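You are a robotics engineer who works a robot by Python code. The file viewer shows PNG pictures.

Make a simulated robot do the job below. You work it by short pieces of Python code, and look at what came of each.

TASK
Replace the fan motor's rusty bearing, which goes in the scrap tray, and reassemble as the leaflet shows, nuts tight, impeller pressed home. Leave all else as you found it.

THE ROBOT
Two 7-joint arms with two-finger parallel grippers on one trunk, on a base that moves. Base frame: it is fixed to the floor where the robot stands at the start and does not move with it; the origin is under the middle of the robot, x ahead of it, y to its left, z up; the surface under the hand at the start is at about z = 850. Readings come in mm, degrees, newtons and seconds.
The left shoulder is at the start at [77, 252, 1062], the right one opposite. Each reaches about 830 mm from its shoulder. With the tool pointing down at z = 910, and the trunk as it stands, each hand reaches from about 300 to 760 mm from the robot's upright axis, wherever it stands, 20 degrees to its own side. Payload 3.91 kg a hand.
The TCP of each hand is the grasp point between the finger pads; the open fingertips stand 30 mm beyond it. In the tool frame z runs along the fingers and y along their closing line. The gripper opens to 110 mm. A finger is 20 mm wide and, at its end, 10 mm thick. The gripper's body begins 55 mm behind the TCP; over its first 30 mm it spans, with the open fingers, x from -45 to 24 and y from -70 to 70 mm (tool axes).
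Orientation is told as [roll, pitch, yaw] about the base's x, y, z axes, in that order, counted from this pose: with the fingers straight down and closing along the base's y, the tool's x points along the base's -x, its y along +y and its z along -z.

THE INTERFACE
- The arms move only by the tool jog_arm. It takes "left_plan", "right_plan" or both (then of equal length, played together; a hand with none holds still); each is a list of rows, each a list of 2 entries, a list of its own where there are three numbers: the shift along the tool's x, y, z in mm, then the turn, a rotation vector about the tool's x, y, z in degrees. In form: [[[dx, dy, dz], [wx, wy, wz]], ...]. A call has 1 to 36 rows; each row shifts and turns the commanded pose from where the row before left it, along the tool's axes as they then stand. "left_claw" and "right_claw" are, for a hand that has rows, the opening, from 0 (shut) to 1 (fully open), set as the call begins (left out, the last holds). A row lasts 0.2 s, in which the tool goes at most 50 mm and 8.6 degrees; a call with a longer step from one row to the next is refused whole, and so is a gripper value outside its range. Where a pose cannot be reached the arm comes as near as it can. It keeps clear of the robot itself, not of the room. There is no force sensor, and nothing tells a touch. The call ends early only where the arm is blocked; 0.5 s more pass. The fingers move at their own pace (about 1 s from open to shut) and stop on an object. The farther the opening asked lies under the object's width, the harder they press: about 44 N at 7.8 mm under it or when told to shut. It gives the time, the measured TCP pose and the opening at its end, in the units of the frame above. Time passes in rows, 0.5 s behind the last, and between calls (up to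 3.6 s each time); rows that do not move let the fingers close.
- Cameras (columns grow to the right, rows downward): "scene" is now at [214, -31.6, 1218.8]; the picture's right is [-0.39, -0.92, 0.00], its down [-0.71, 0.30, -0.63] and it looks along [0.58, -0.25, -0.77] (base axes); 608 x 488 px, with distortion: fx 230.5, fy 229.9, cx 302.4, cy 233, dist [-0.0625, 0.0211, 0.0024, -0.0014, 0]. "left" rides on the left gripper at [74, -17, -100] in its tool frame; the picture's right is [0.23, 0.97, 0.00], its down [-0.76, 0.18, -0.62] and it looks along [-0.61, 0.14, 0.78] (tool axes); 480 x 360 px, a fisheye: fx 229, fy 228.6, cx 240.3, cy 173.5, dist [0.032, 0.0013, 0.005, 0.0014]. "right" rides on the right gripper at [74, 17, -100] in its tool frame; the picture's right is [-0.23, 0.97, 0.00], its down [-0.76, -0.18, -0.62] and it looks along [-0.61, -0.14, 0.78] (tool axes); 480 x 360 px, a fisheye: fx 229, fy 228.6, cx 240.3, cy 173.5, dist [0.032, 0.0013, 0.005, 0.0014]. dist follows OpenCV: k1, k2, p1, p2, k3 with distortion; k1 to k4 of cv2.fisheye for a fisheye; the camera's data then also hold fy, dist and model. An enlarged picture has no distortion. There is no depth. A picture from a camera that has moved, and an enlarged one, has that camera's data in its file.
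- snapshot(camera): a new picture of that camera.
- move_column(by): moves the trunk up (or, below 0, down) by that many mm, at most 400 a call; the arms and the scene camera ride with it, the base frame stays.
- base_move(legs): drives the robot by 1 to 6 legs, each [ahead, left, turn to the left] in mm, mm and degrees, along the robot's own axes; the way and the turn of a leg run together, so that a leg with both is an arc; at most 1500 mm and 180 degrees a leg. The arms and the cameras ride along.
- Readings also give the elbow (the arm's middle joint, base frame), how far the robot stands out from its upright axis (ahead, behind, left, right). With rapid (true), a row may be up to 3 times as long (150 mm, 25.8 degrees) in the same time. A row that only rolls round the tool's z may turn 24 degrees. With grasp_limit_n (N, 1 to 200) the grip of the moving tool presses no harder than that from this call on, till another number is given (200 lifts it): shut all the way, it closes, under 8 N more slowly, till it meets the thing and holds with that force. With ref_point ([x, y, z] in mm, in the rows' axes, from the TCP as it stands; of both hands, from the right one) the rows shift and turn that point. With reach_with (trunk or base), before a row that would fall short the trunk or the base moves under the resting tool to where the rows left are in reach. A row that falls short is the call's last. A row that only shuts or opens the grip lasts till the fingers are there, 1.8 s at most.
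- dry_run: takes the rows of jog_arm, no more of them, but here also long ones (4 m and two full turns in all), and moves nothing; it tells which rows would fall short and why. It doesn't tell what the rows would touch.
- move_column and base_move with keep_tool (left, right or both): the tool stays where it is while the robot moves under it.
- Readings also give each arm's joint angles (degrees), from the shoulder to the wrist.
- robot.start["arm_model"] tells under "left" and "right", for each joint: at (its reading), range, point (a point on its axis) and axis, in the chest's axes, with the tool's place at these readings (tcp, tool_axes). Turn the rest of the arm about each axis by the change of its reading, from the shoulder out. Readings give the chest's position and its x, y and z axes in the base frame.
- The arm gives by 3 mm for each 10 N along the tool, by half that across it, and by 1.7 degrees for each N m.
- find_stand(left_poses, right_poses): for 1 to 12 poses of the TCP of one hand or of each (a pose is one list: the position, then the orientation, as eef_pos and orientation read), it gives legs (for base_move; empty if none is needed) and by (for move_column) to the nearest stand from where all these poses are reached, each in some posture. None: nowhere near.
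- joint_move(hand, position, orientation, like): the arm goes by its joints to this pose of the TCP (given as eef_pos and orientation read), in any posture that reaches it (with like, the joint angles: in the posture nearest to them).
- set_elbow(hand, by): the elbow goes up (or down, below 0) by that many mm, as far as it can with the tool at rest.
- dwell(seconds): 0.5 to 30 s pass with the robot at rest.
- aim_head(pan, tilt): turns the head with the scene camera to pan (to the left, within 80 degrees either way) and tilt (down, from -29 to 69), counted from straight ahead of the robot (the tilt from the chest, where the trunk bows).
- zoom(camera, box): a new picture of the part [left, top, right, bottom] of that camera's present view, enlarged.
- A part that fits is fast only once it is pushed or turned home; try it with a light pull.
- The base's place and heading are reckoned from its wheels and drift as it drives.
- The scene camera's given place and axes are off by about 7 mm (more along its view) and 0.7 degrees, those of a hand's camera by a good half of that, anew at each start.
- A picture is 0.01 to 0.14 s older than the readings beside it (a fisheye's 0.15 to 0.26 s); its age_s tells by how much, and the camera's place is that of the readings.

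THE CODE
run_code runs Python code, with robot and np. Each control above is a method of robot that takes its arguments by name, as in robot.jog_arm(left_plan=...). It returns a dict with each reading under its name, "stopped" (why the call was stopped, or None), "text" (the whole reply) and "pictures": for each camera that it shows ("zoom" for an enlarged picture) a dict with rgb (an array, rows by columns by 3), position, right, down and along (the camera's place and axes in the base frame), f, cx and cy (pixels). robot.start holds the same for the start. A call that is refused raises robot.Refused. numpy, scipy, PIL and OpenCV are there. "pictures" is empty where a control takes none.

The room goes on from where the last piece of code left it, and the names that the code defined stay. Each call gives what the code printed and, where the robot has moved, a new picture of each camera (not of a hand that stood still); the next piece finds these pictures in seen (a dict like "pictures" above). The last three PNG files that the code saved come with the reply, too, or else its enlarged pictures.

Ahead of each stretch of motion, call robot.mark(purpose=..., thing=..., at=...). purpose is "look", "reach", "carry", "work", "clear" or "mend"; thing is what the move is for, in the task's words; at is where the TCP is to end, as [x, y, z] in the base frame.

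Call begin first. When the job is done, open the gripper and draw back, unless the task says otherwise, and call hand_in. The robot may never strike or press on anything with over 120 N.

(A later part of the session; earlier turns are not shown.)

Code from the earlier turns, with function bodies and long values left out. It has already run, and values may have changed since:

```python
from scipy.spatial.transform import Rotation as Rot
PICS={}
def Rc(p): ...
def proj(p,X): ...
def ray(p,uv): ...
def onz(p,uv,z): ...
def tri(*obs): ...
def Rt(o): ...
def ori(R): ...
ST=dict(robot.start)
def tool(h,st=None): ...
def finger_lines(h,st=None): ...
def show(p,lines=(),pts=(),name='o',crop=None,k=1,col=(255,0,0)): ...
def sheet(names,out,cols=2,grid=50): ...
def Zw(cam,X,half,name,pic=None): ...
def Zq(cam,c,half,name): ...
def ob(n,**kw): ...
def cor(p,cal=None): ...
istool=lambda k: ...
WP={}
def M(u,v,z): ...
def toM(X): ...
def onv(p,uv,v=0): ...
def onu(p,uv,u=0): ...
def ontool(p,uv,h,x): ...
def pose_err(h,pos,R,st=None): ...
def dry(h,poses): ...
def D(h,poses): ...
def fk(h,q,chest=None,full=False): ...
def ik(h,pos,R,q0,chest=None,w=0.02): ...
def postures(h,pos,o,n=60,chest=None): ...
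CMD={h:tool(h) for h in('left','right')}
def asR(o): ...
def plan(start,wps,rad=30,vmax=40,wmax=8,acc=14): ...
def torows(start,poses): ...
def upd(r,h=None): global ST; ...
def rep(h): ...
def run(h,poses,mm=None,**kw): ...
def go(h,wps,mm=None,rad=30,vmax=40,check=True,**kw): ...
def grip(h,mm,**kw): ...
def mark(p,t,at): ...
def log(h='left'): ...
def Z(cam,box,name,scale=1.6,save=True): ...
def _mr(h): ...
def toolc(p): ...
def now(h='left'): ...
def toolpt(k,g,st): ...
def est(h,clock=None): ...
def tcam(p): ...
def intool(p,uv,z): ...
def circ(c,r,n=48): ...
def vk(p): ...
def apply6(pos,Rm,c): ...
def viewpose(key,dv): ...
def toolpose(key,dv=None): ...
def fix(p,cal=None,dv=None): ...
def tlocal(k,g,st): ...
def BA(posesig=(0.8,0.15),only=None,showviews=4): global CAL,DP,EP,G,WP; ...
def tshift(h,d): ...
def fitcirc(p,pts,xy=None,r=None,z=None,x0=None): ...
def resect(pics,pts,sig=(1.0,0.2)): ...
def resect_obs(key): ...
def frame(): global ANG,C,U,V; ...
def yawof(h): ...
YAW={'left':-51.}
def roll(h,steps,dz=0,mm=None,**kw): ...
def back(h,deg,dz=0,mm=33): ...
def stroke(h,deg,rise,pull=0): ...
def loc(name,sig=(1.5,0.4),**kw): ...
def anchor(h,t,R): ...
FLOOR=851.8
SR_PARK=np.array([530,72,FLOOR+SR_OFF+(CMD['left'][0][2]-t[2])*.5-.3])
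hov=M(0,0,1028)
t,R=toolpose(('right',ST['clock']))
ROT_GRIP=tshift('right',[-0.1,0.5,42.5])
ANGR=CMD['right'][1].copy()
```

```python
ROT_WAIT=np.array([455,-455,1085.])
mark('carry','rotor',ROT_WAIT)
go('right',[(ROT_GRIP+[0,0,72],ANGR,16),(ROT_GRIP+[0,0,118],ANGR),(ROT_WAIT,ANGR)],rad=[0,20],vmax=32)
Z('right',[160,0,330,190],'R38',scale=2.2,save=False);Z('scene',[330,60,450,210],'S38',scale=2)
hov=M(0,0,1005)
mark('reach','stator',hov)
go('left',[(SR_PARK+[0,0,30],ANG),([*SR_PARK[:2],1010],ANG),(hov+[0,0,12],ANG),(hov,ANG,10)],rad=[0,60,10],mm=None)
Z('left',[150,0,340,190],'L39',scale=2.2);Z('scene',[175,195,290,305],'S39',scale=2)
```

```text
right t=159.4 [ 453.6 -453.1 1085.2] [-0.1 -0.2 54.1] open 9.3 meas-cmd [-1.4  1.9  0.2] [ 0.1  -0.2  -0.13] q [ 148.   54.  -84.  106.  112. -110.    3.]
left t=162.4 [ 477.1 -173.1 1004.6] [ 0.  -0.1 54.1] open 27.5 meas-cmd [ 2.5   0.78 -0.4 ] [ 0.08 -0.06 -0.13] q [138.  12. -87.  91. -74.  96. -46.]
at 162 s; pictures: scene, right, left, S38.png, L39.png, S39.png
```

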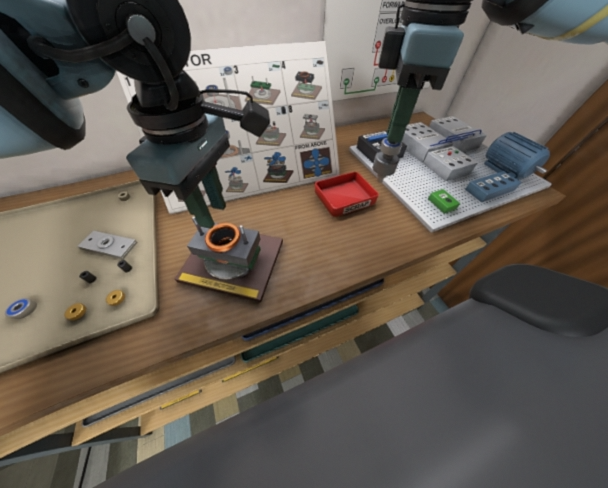

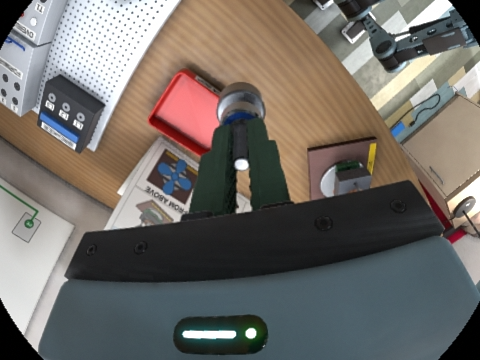

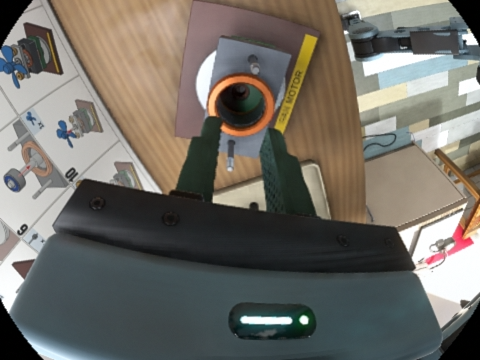

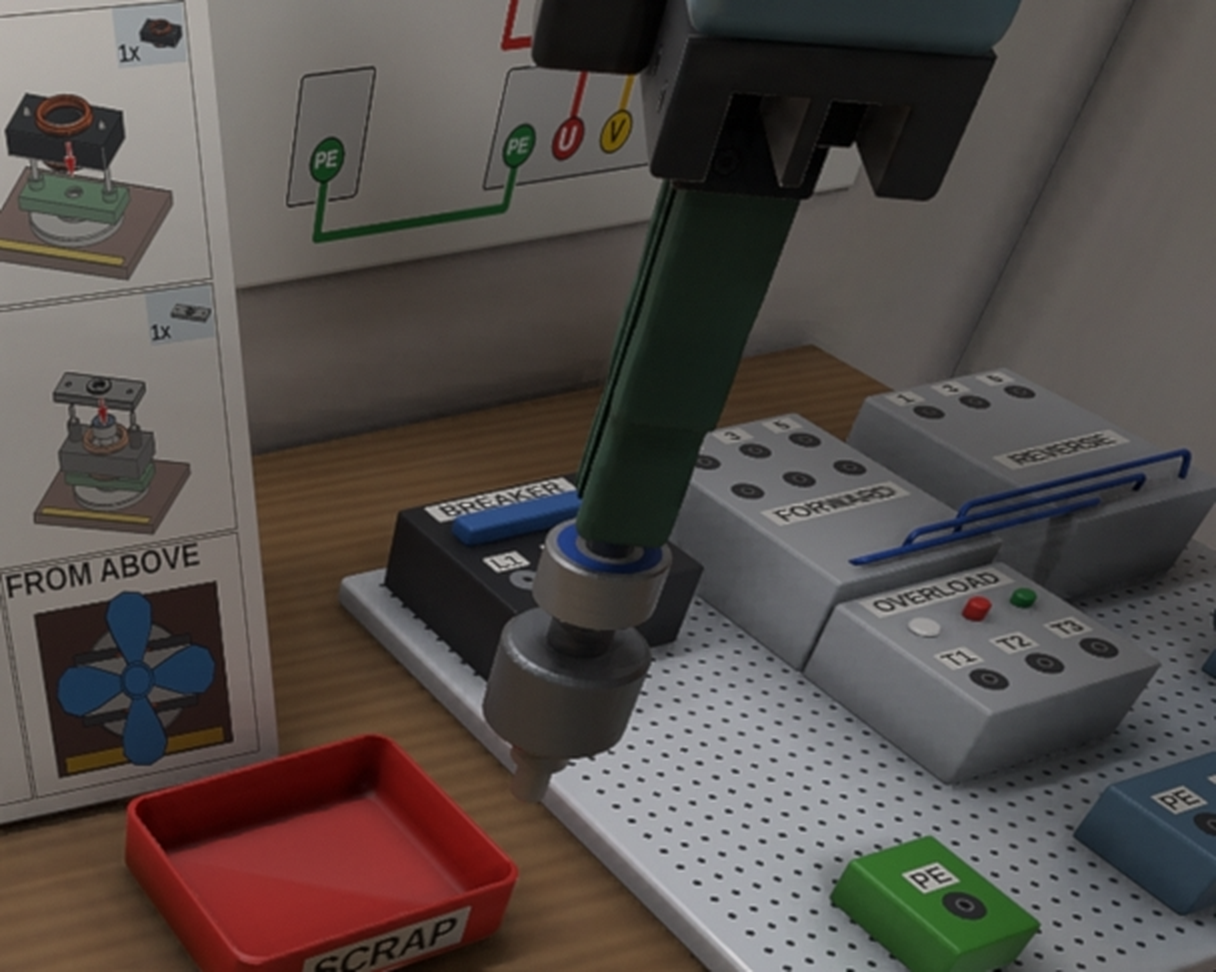

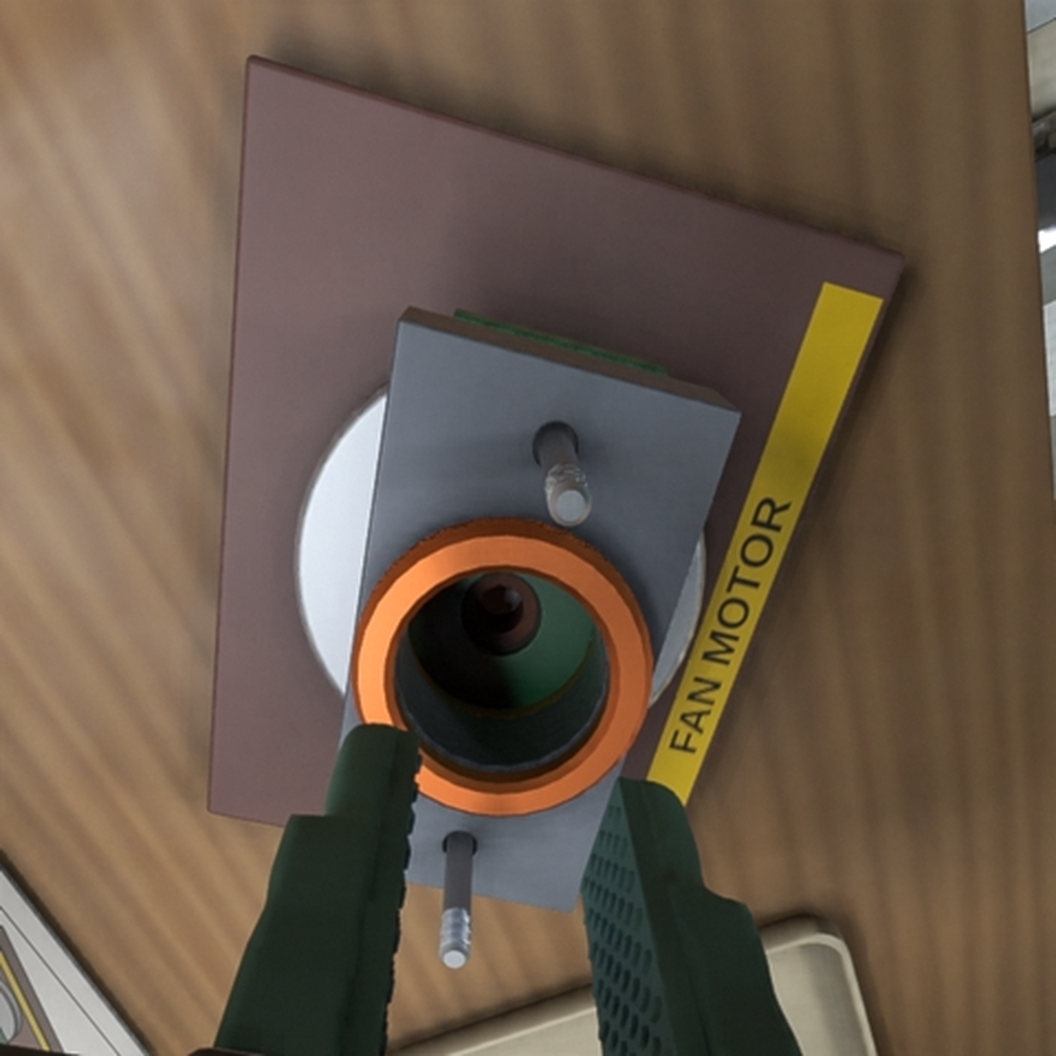

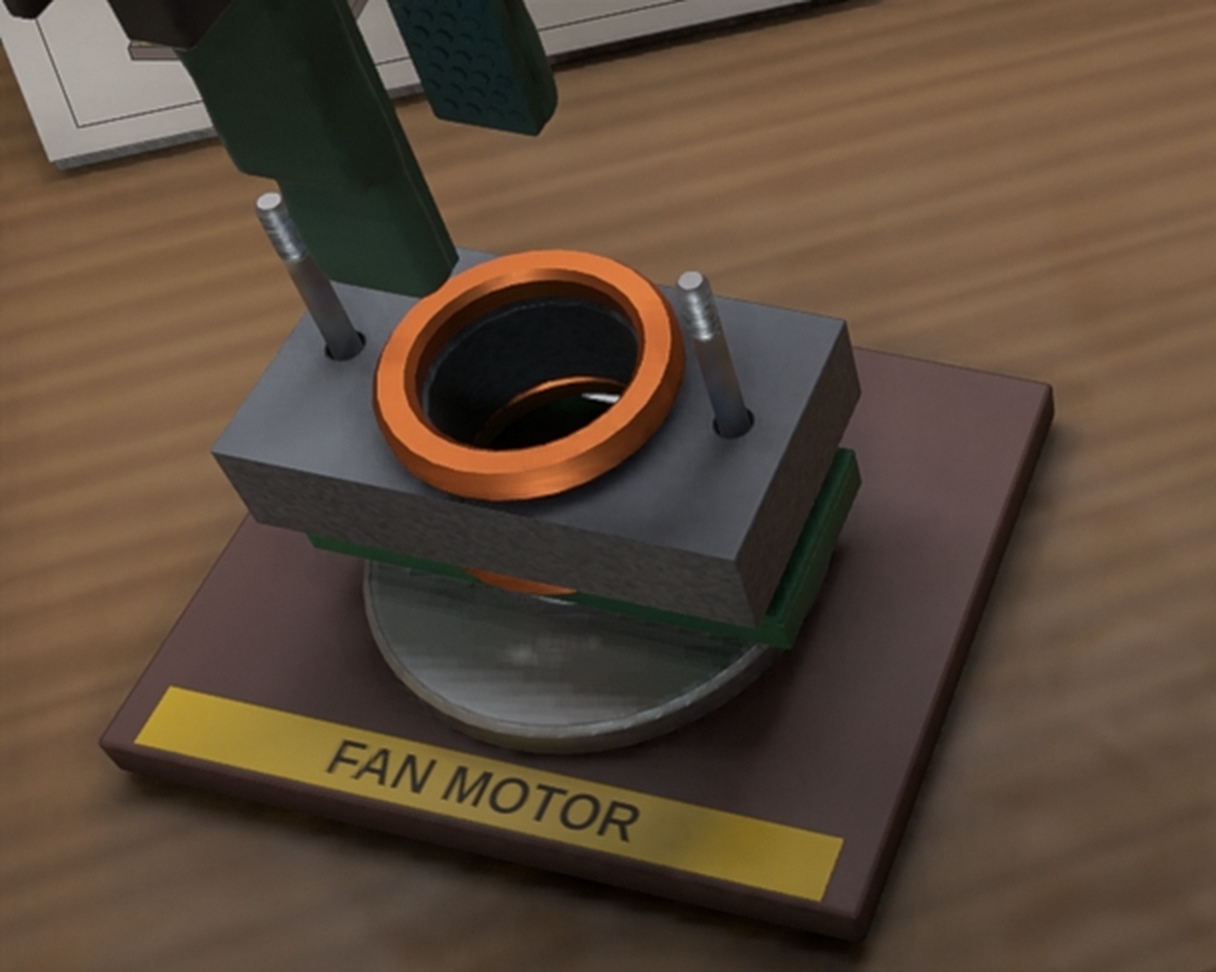

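```python
t,R=loc('L39',labNR=(883,298),labFR=(825,282),stFRt=(742,412,2),stBRt=(399,321,2),studR=(570,503),studL=(454,958))
anchor('left',t,R)
ST_GRIP=M(0,-0.2,932)
mark('reach','stator',ST_GRIP)
go('left',[(ST_GRIP+[0,0,35],ANG,10),(ST_GRIP,ANG,16)],mm=72,rad=0); YAW['left']=ANG
Z('left',[140,0,350,210],'L40a',scale=2,save=False)
grip('left',0)
Z('left',[140,0,350,210],'L40',scale=2)
mark('carry','stator',ST_GRIP+[0,0,82])
go('left',[(ST_GRIP+[0,0,82],ANG)],vmax=10)
Z('left',[140,0,350,210],'L41',scale=2);Z('scene',[165,175,290,305],'S41',scale=2)
```

```text
tool [ 474.83 -172.85 1004.95] [-0.04  0.11 53.95] motor frame [   0.98   -0.42 1004.95] fit 1.0 tool-cmd [ 0.24  1.04 -0.05]
left t=164.2 [ 475.2 -174.3  932. ] [ 0.   0.1 54.6] open 72.4 meas-cmd [ 0.77 -0.53  0.  ] [-0.08  0.06  0.37] q [132.  13. -92.  96. -80.  89. -43.]
left t=165.3 [ 475.1 -174.5  932.2] [-0.1  0.1 54.6] open 57.6 meas-cmd [ 0.67 -0.73  0.2 ] [-0.14 -0.02  0.37] q [132.  13. -92.  96. -80.  89. -43.]
left t=167.6 [ 476.4 -174.5 1014. ] [ 0.   0.1 54.6] open 57.6 meas-cmd [ 1.97 -0.73  0.  ] [-0.08  0.06  0.37] q [139.  12. -86.  91. -74.  97. -46.]
at 168 s; pictures: scene, left, L40.png, L41.png, S41.png
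```

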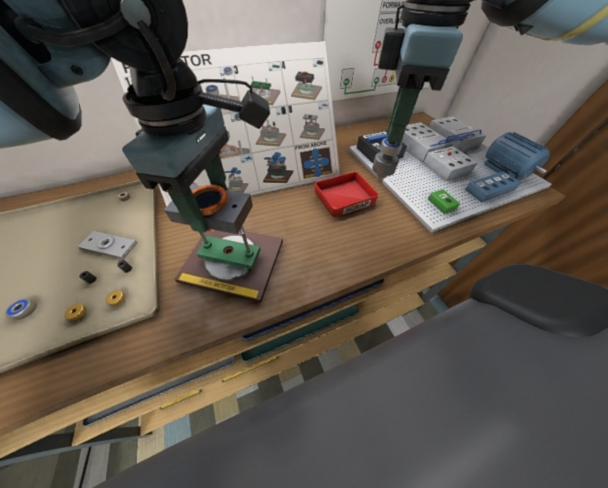

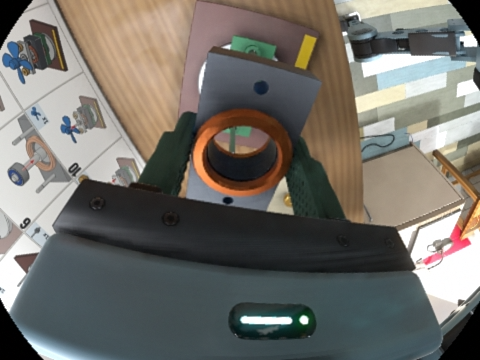

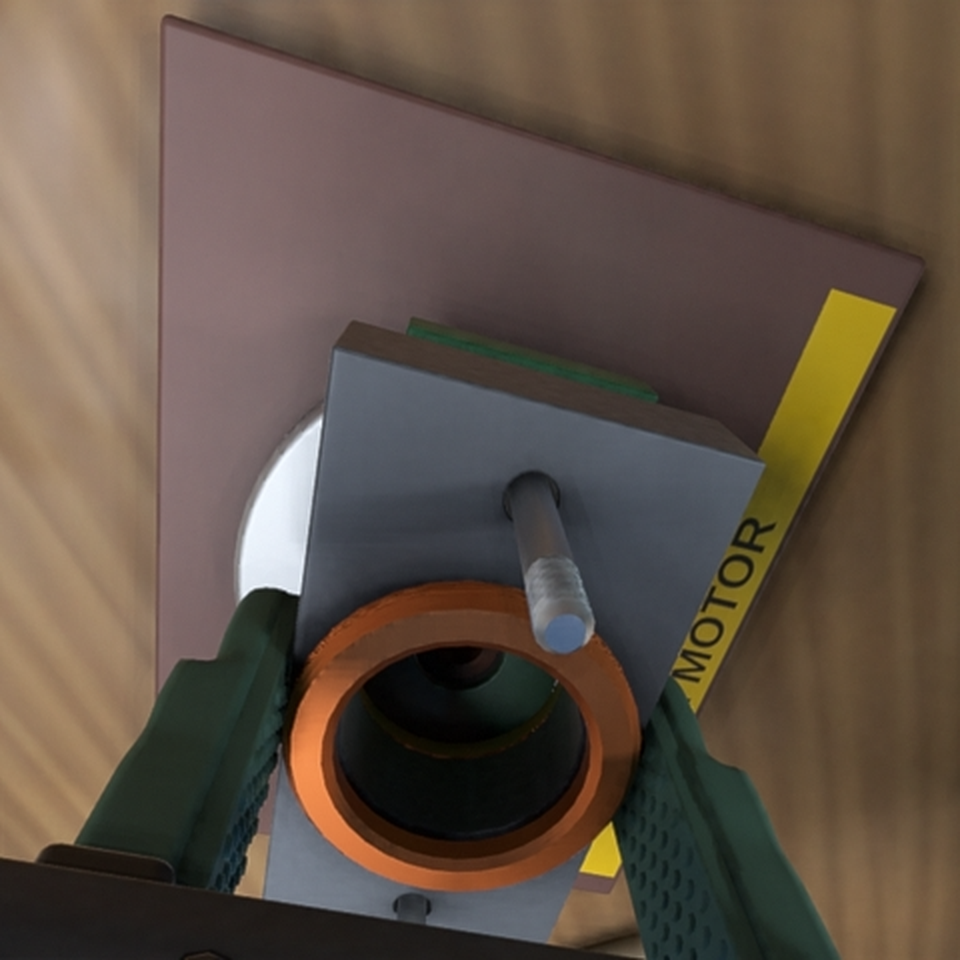

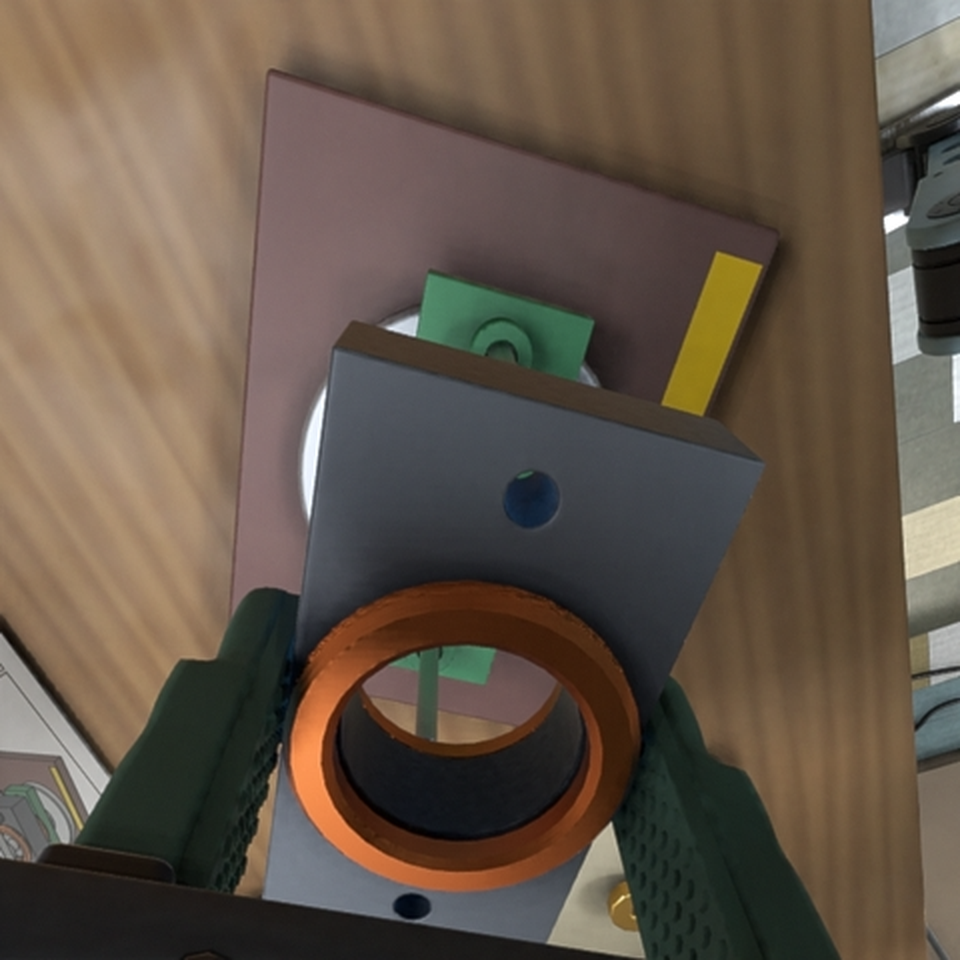

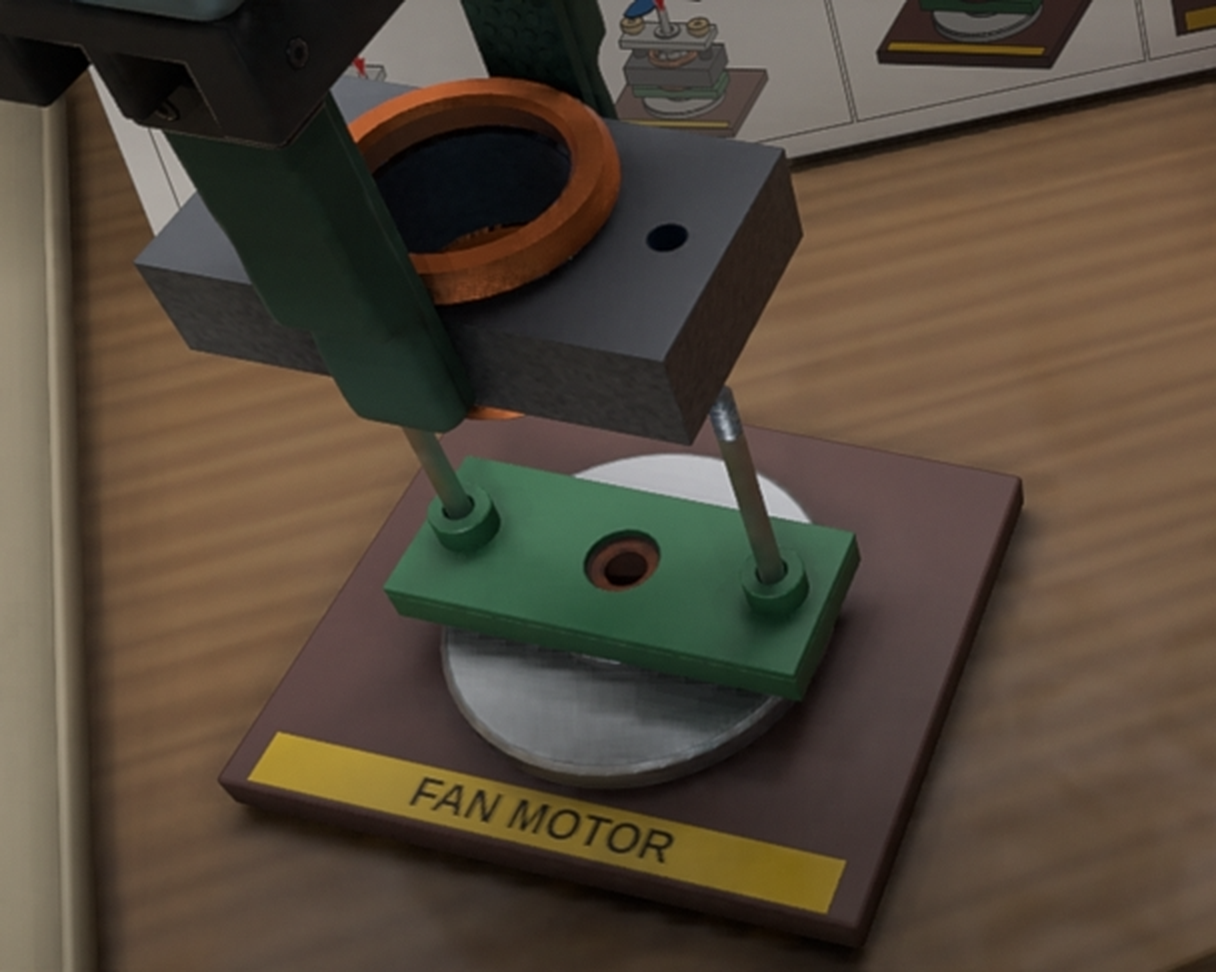

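```python
loc('S41',labNL=(247,779,2),labFL=(278,733,2),labNR=(828,912,2),labFR=(846,861,2),studR=(723,392,3))
q=fix(PICS['S41'])
print('green top',onu(q,(796,676),-51.7),onu(q,(854,533),-51.7),onu(q,(386,592),51.7),'bottom',onu(q,(800,700),-51.7),onu(q,(398,614),51.7))
print('stator held: top',onu(q,(663,362),-51.7),'bottom',onu(q,(690,445),-51.7))
for z in (971,973,975): print(z,np.hypot(*toM(onz(q,(490,418),z))[:2]))
print('rust top',onv(q,(624,567),0))
ST_PARK=np.array([612,168,FLOOR+40.3])
D('left',[([685,140,1010],[0,0,54]),([685,140,880],[0,0,54])])
```

```text
scene fit [-0.92  0.14 -0.37  0.04  0.11 -0.09] 1.3480329499278316
green top [-51.7 -20.  886.3] [-51.7   20.15 888.58] [ 51.7  -20.75 886.2 ] bottom [-51.7  -21.27 877.58] [ 51.7  -21.15 877.27]
stator held: top [ -51.7   -30.23 1005.96] bottom [-51.7  -30.38 983.46]
971 24.835963005238906
973 26.490417494326206
975 28.18304530560431
rust top [  0.48   0.   884.77]
left ([685, 140, 880], [0, 0, 54]) -> every row is in reach
at 168 s; pictures: scene
```

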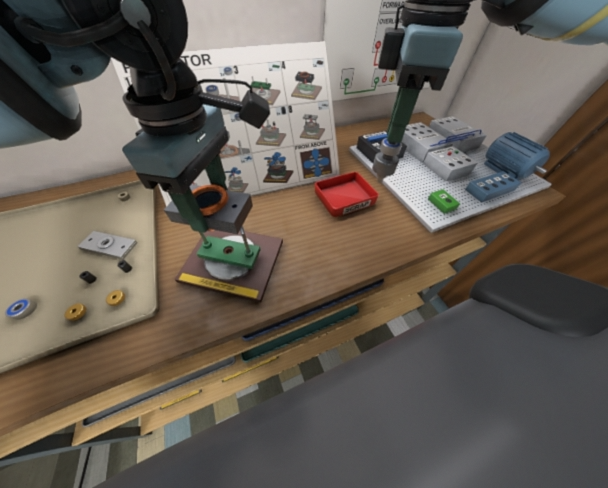

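```python
mark('carry','stator',ST_PARK)
p0=CMD['left'][0]
go('left',[(p0+[0,0,10],ANG),([*ST_PARK[:2],1020],ANG),(ST_PARK+[0,0,10],ANG),(ST_PARK,ANG,4)],rad=[8,70,0])
Z('left',[140,0,350,210],'L42a',scale=2,save=False)
mark('clear','stator',ST_PARK)
grip('left',70)
Z('left',[140,0,350,210],'L42',scale=2)
hov=M(0,0,940)
mark('reach','green board',hov)
go('left',[(ST_PARK+[0,0,35],ANG),([*ST_PARK[:2],1005],ANG),(M(0,0,1020),ANG),(hov,ANG,25)],rad=[0,60,22])
Z('left',[140,0,350,210],'L43',scale=2.2)
```

```text
left t=171.2 [610.8 168.8 895.4] [ 0.   0.1 54.6] open 57.6 meas-cmd [-1.2  0.8  3.3] [-0.08  0.06  0.37] q [127.  46. -93.  76. -87.  91. -96.]
left t=171.7 [611.9 168.  892.4] [-0.1  0.1 54.6] open 69.8 meas-cmd [-0.1  0.   0.3] [-0.14 -0.02  0.37] q [127.  46. -94.  76. -87.  90. -95.]
left t=175.6 [ 475.6 -173.9  940. ] [ 0.   0.1 54.6] open 69.8 meas-cmd [ 1.   -0.02  0.  ] [-0.08  0.06  0.37] q [132.  13. -90.  95. -80.  91. -44.]
at 176 s; pictures: scene, left, L42.png, L43.png
```

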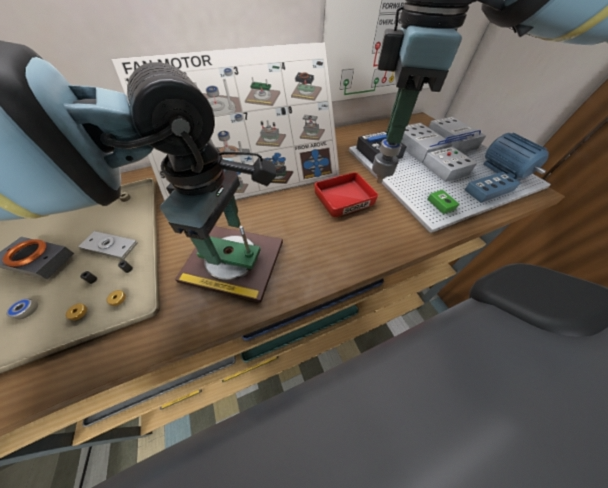

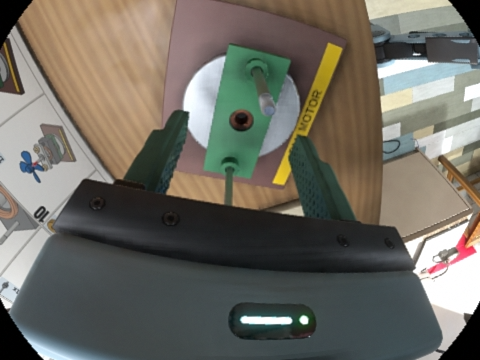

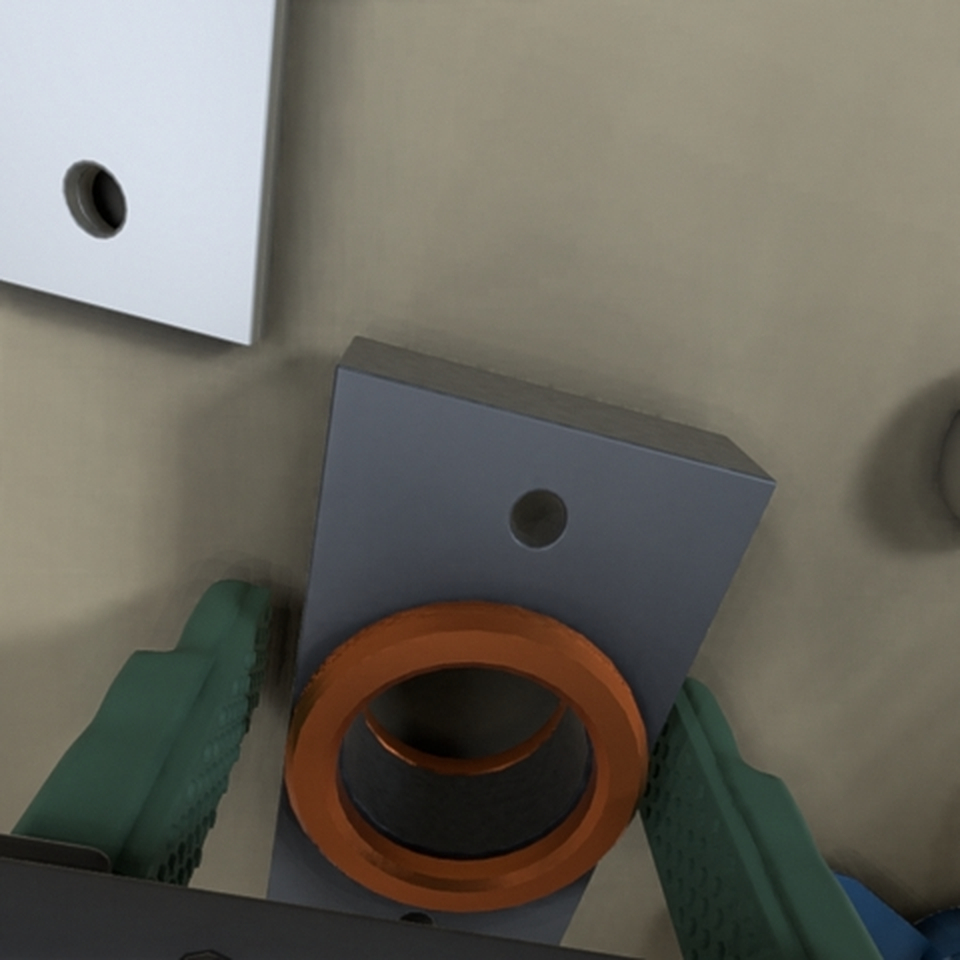

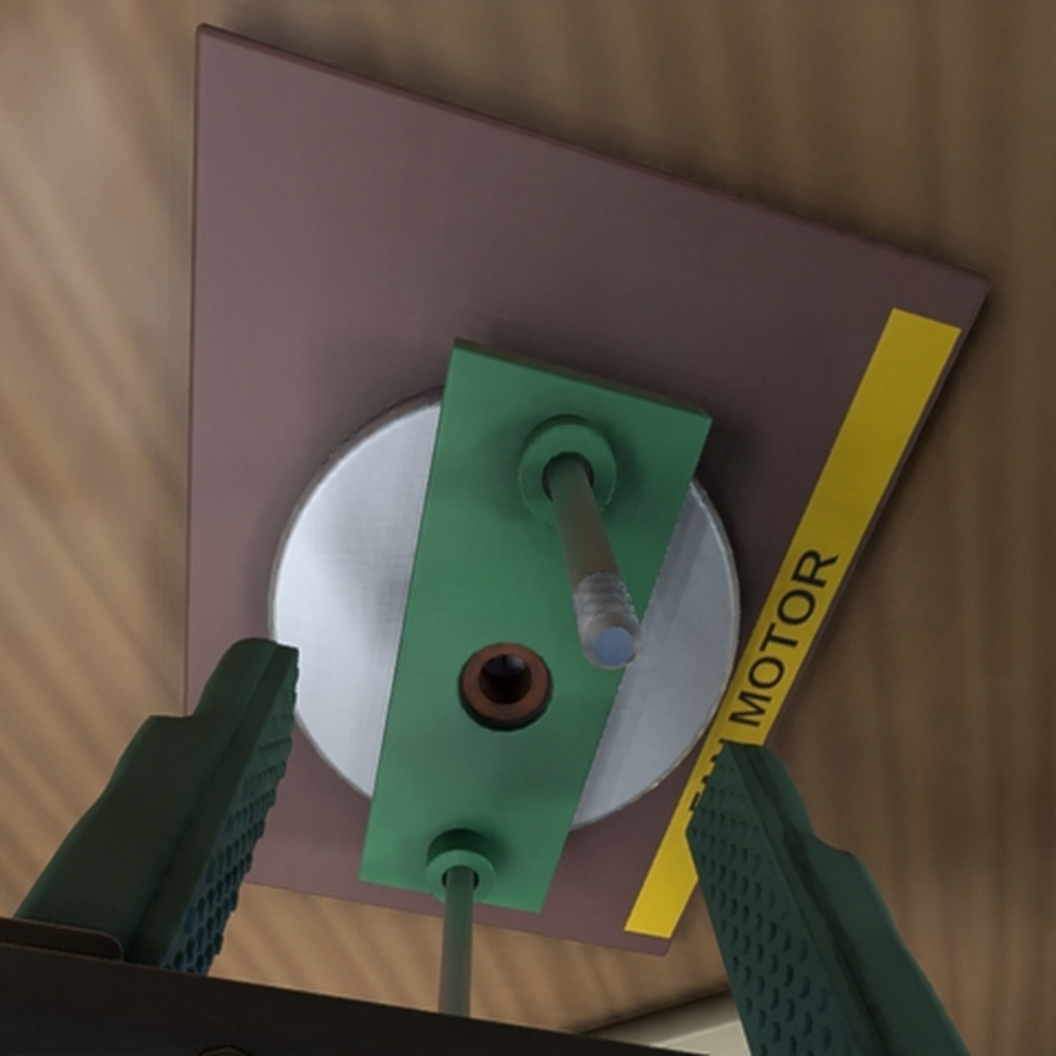

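```python
ST_PARK=np.array([611.5,168.3,895.3])
t,R=loc('L43',labNR=(962,330),labFR=(894,309),labNL=(671,938),labFL=(625,930),studR=(615,645,2))
q=fix(PICS['L43']); s=fix(PICS['S41'])
for a,b in (((712,421),(796,676)),((453,348),(854,533)),((541,912),(386,592)),((360,878),(467,457))): X,e=tri((q,a),(s,b)); print(toM(X),e)
X,e=tri((q,(507,680)),(s,(624,567))); print('rust',toM(X),e)
anchor('left',t,R)
GR_GRIP=M(0,0,909.5)
mark('reach','green board',GR_GRIP)
go('left',[(GR_GRIP,ANG)],mm=56,vmax=12); YAW['left']=ANG
Z('left',[140,0,350,210],'L44a',scale=2,save=False)
grip('left',0)
Z('left',[140,0,350,210],'L44',scale=2)
mark('carry','green board',GR_GRIP+[0,0,100])
go('left',[(GR_GRIP+[0,0,12],ANG,5),(GR_GRIP+[0,0,100],ANG)],vmax=14,rad=0)
Z('left',[140,0,350,210],'L45',scale=2);Z('scene',[175,195,290,305],'S45',scale=2)
```

```text
tool [ 474.9  -174.11  940.71] [ 0.1   0.06 54.57] motor frame [ -0.01   0.38 940.71] fit 0.3 tool-cmd [ 0.3  -0.23  0.71]
[-51.85 -20.68 887.46] [0.28 0.28]
[-51.51  20.92 887.51] [0.22 0.22]
[ 51.79 -20.9  886.81] [0.42 0.42]
[ 52.28  20.98 886.72] [0.14 0.14]
rust [  0.03  -0.04 884.74] [0.41 0.41]
left t=176.8 [ 475.2 -173.9  908.9] [ 0.1  0.  54.2] open 55.9 meas-cmd [ 0.6  -0.02 -0.6 ] [ 0.06  0.08 -0.03] q [131.  13. -94.  96. -82.  88. -44.]
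left t=177.8 [ 475.4 -173.9  908.7] [ 0.1  0.  54.2] open 41.4 meas-cmd [ 0.8  -0.02 -0.8 ] [ 0.06  0.08 -0.03] q [131.  13. -94.  96. -82.  88. -44.]
left t=180.3 [ 475.6 -173.3 1008.2] [ 0.1  0.  54.2] open 41.4 meas-cmd [ 1.    0.58 -1.3 ] [ 0.06  0.08 -0.03] q [139.  12. -86.  91. -74.  97. -46.]
at 180 s; pictures: scene, left, L44.png, L45.png, S45.png
```

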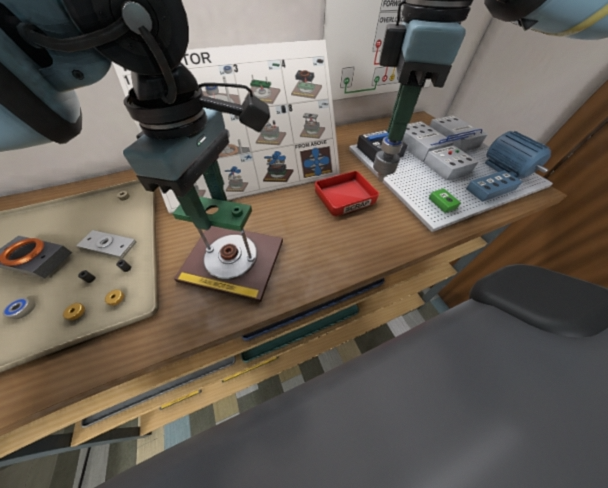

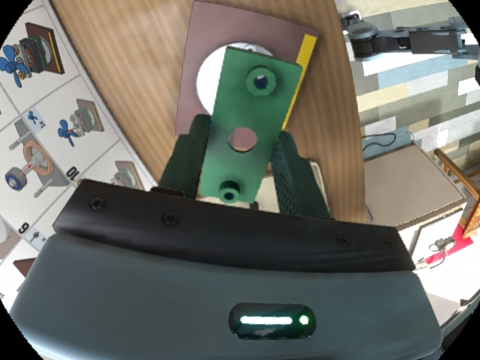

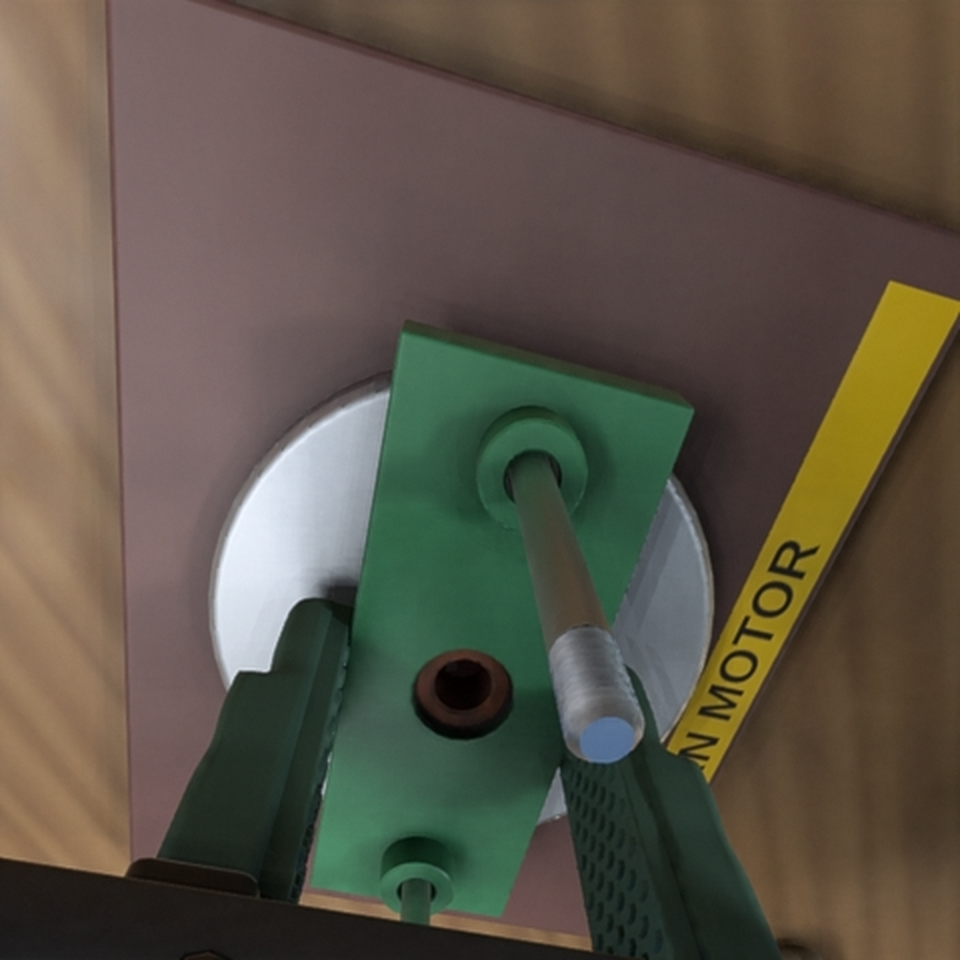

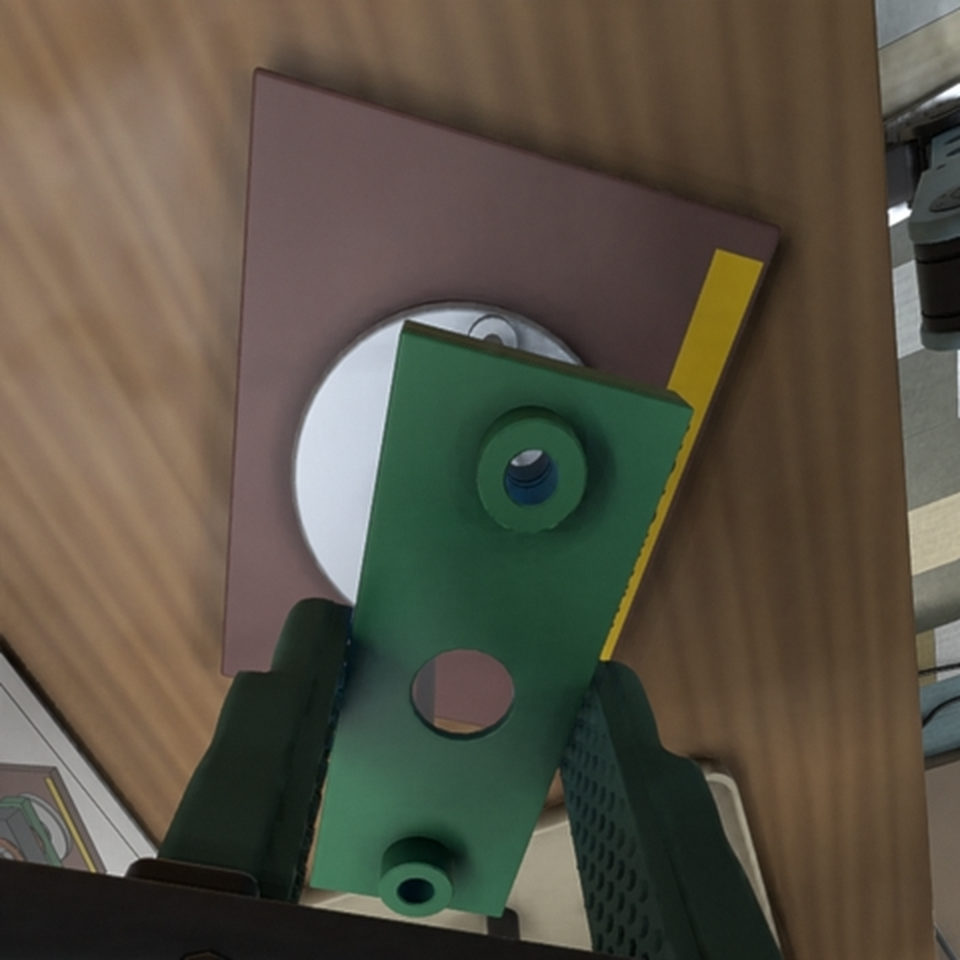

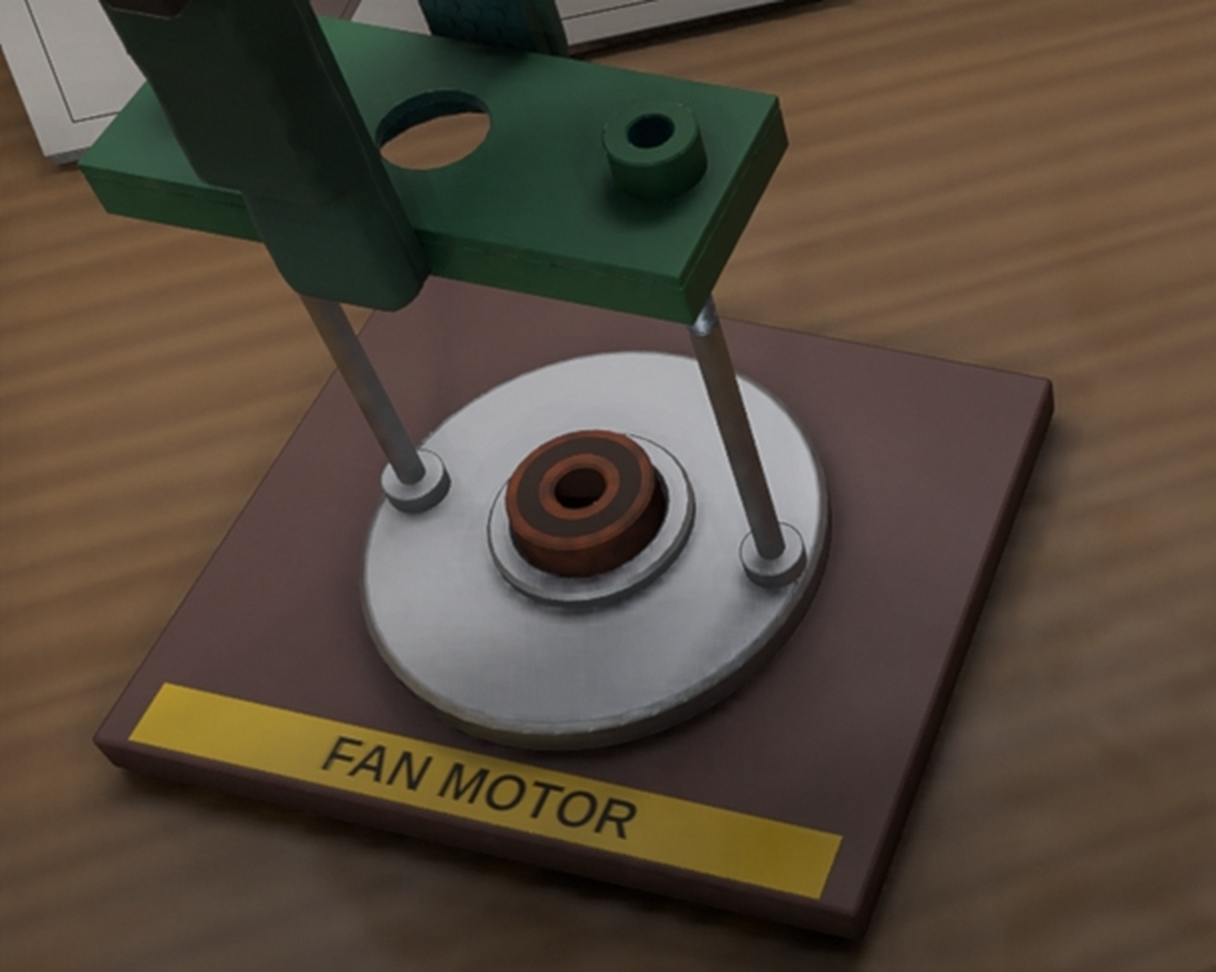

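```python
FLOOR=852.6
GR_PARK=np.array([683,142,FLOOR+32.0])
mark('carry','green board',GR_PARK)
p0=CMD['left'][0]
go('left',[(p0+[0,0,8],ANG),([*GR_PARK[:2],1005],ANG),(GR_PARK+[0,0,10],ANG),(GR_PARK,ANG,4)],rad=[6,55,0])
Z('left',[140,0,350,210],'L46a',scale=2,save=False)
mark('clear','green board',GR_PARK)
grip('left',50)
Z('left',[140,0,350,210],'L46',scale=2)
hov=M(0,0,932)
mark('reach','rusty bearing',hov)
go('left',[(GR_PARK+[0,0,45],ANG),([*GR_PARK[:2],1005],ANG),(M(0,0,1020),ANG),(hov,ANG,25)],rad=[0,50,22])
Z('left',[140,0,350,210],'L47',scale=2.2)
for sp in ([400,-285],[390,-270],[385,-255]): D('left',[([474,-174,1010],[0,0,54]),([*sp,1010],[0,0,54]),([*sp,888],[0,0,54])])
```

```text
left t=184.0 [684.7 141.2 885.9] [ 0.   0.  54.1] open 41.4 meas-cmd [ 1.7 -0.8  1.3] [ 0.    0.   -0.13] q [ 124.   28.  -92.   47.  -88.   90. -108.]
left t=184.6 [686.3 141.  884.5] [ 0.1  0.  54.1] open 50.4 meas-cmd [ 3.3 -1.  -0.1] [ 0.06  0.08 -0.13] q [ 124.   28.  -92.   47.  -88.   90. -108.]
left t=188.6 [ 474.5 -172.6  931.5] [ 0.1  0.  54.1] open 50.4 meas-cmd [-0.1   1.28 -0.5 ] [ 0.06  0.08 -0.13] q [132.  13. -91.  96. -81.  90. -44.]
left ([400, -285, 888], [0, 0, 54]) -> every row is in reach
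left ([390, -270, 888], [0, 0, 54]) -> every row is in reach
left ([385, -255, 888], [0, 0, 54]) -> every row is in reach
at 189 s; pictures: scene, left, L46.png, L47.png
```

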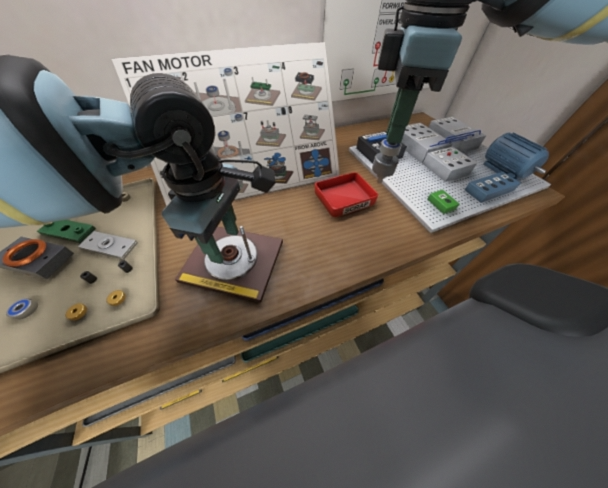

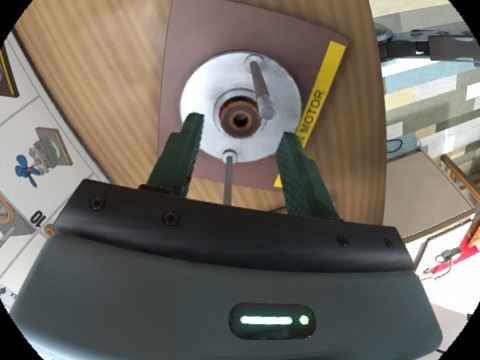

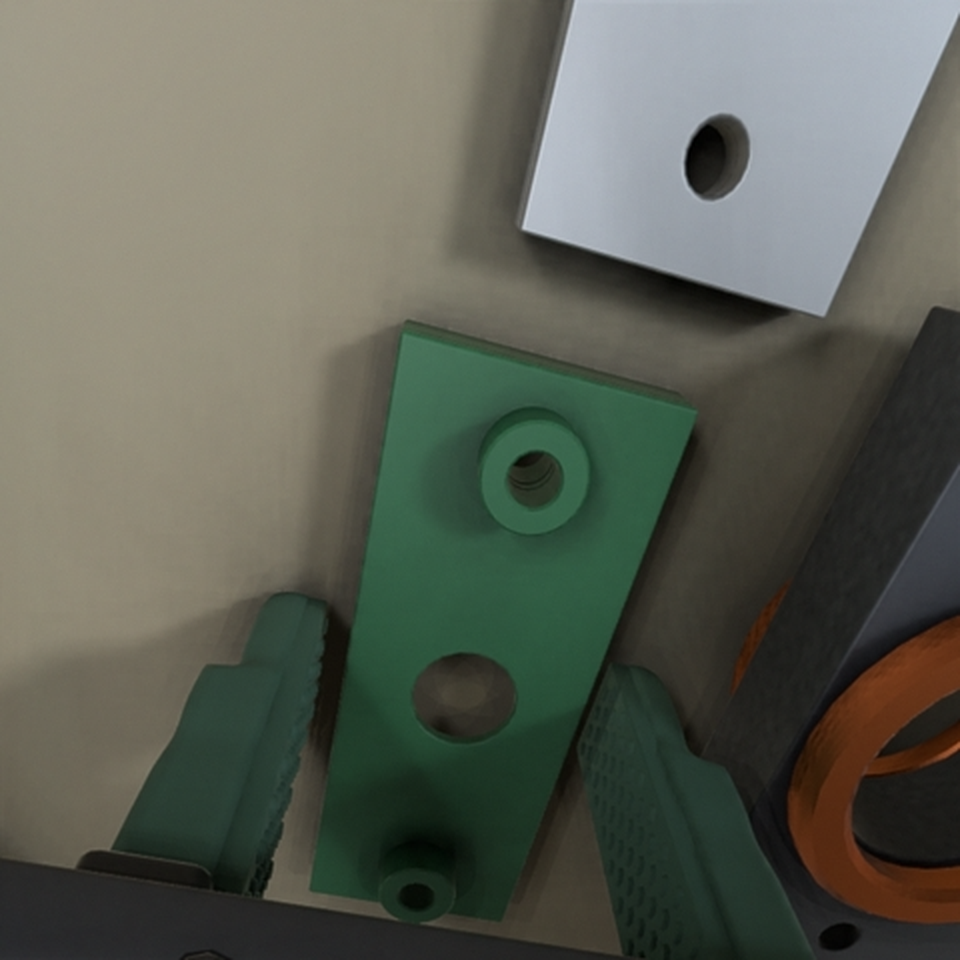

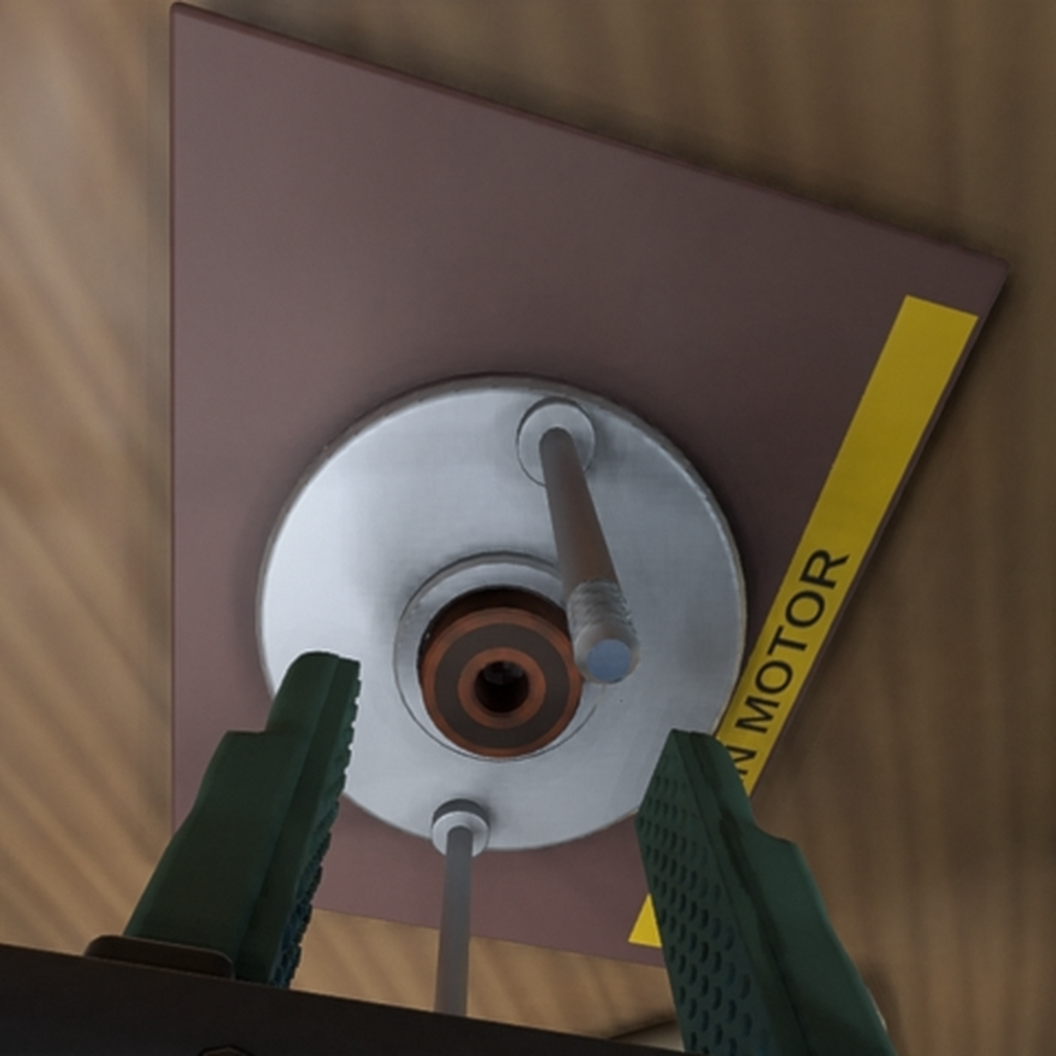

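```python
GR_PARK=np.array([684.5,141.4,885.3])
WP['rust']=M(0,0,884.74)
t,R=loc('L47',labNR=(978,317),labFR=(906,295),labFL=(628,942),studR=(608,660,2),rust=(502,687))
print(R.T@(WP['rust']-t))
s=fix(PICS['S45'])
print('seat ring',fitcirc(s,[(487,530),(510,585),(560,603),(640,587),(685,535),(693,500),(670,455)],xy=C[:2],x0=[21,874]))
for rx,ry in ((0,0),(-30,0),(-45,-10),(-55,-25)):
    Rr=Rot.from_euler('xy',[rx,ry],degrees=True).as_matrix()@Rt([0,0,54])
    print(rx,ry,dry('left',[([474,-174,1010],[0,0,54]),([525,-435,940],list(ori(Rr)))])['text'][:170])
```

```text
tool [ 474.47 -172.03  933.54] [-0.02 -0.17 54.16] motor frame [  1.43  -1.18 933.54] fit 1.3 tool-cmd [-0.12  1.85  1.54]
[ 1.58 -1.17 48.8 ]
seat ring ((array([ 474.6 , -173.88]), np.float64(20.98213814234131), np.float64(873.8175162535307)), np.float64(0.48362661588438627))
0 0 left hand would fall short: row 2 (row 2: the arm would meet the robot's body; short by 143.0 mm and 0.0 degrees; no clear posture reaches the last pose from here; it doe
-30 0 left hand would fall short: row 2 (row 2: the arm would meet the robot's body; short by 51.0 mm and 6.0 degrees; no clear posture reaches the last pose from here; it does
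-45 -10 every row is in reach
-55 -25 every row is in reach
at 189 s; pictures: scene
```

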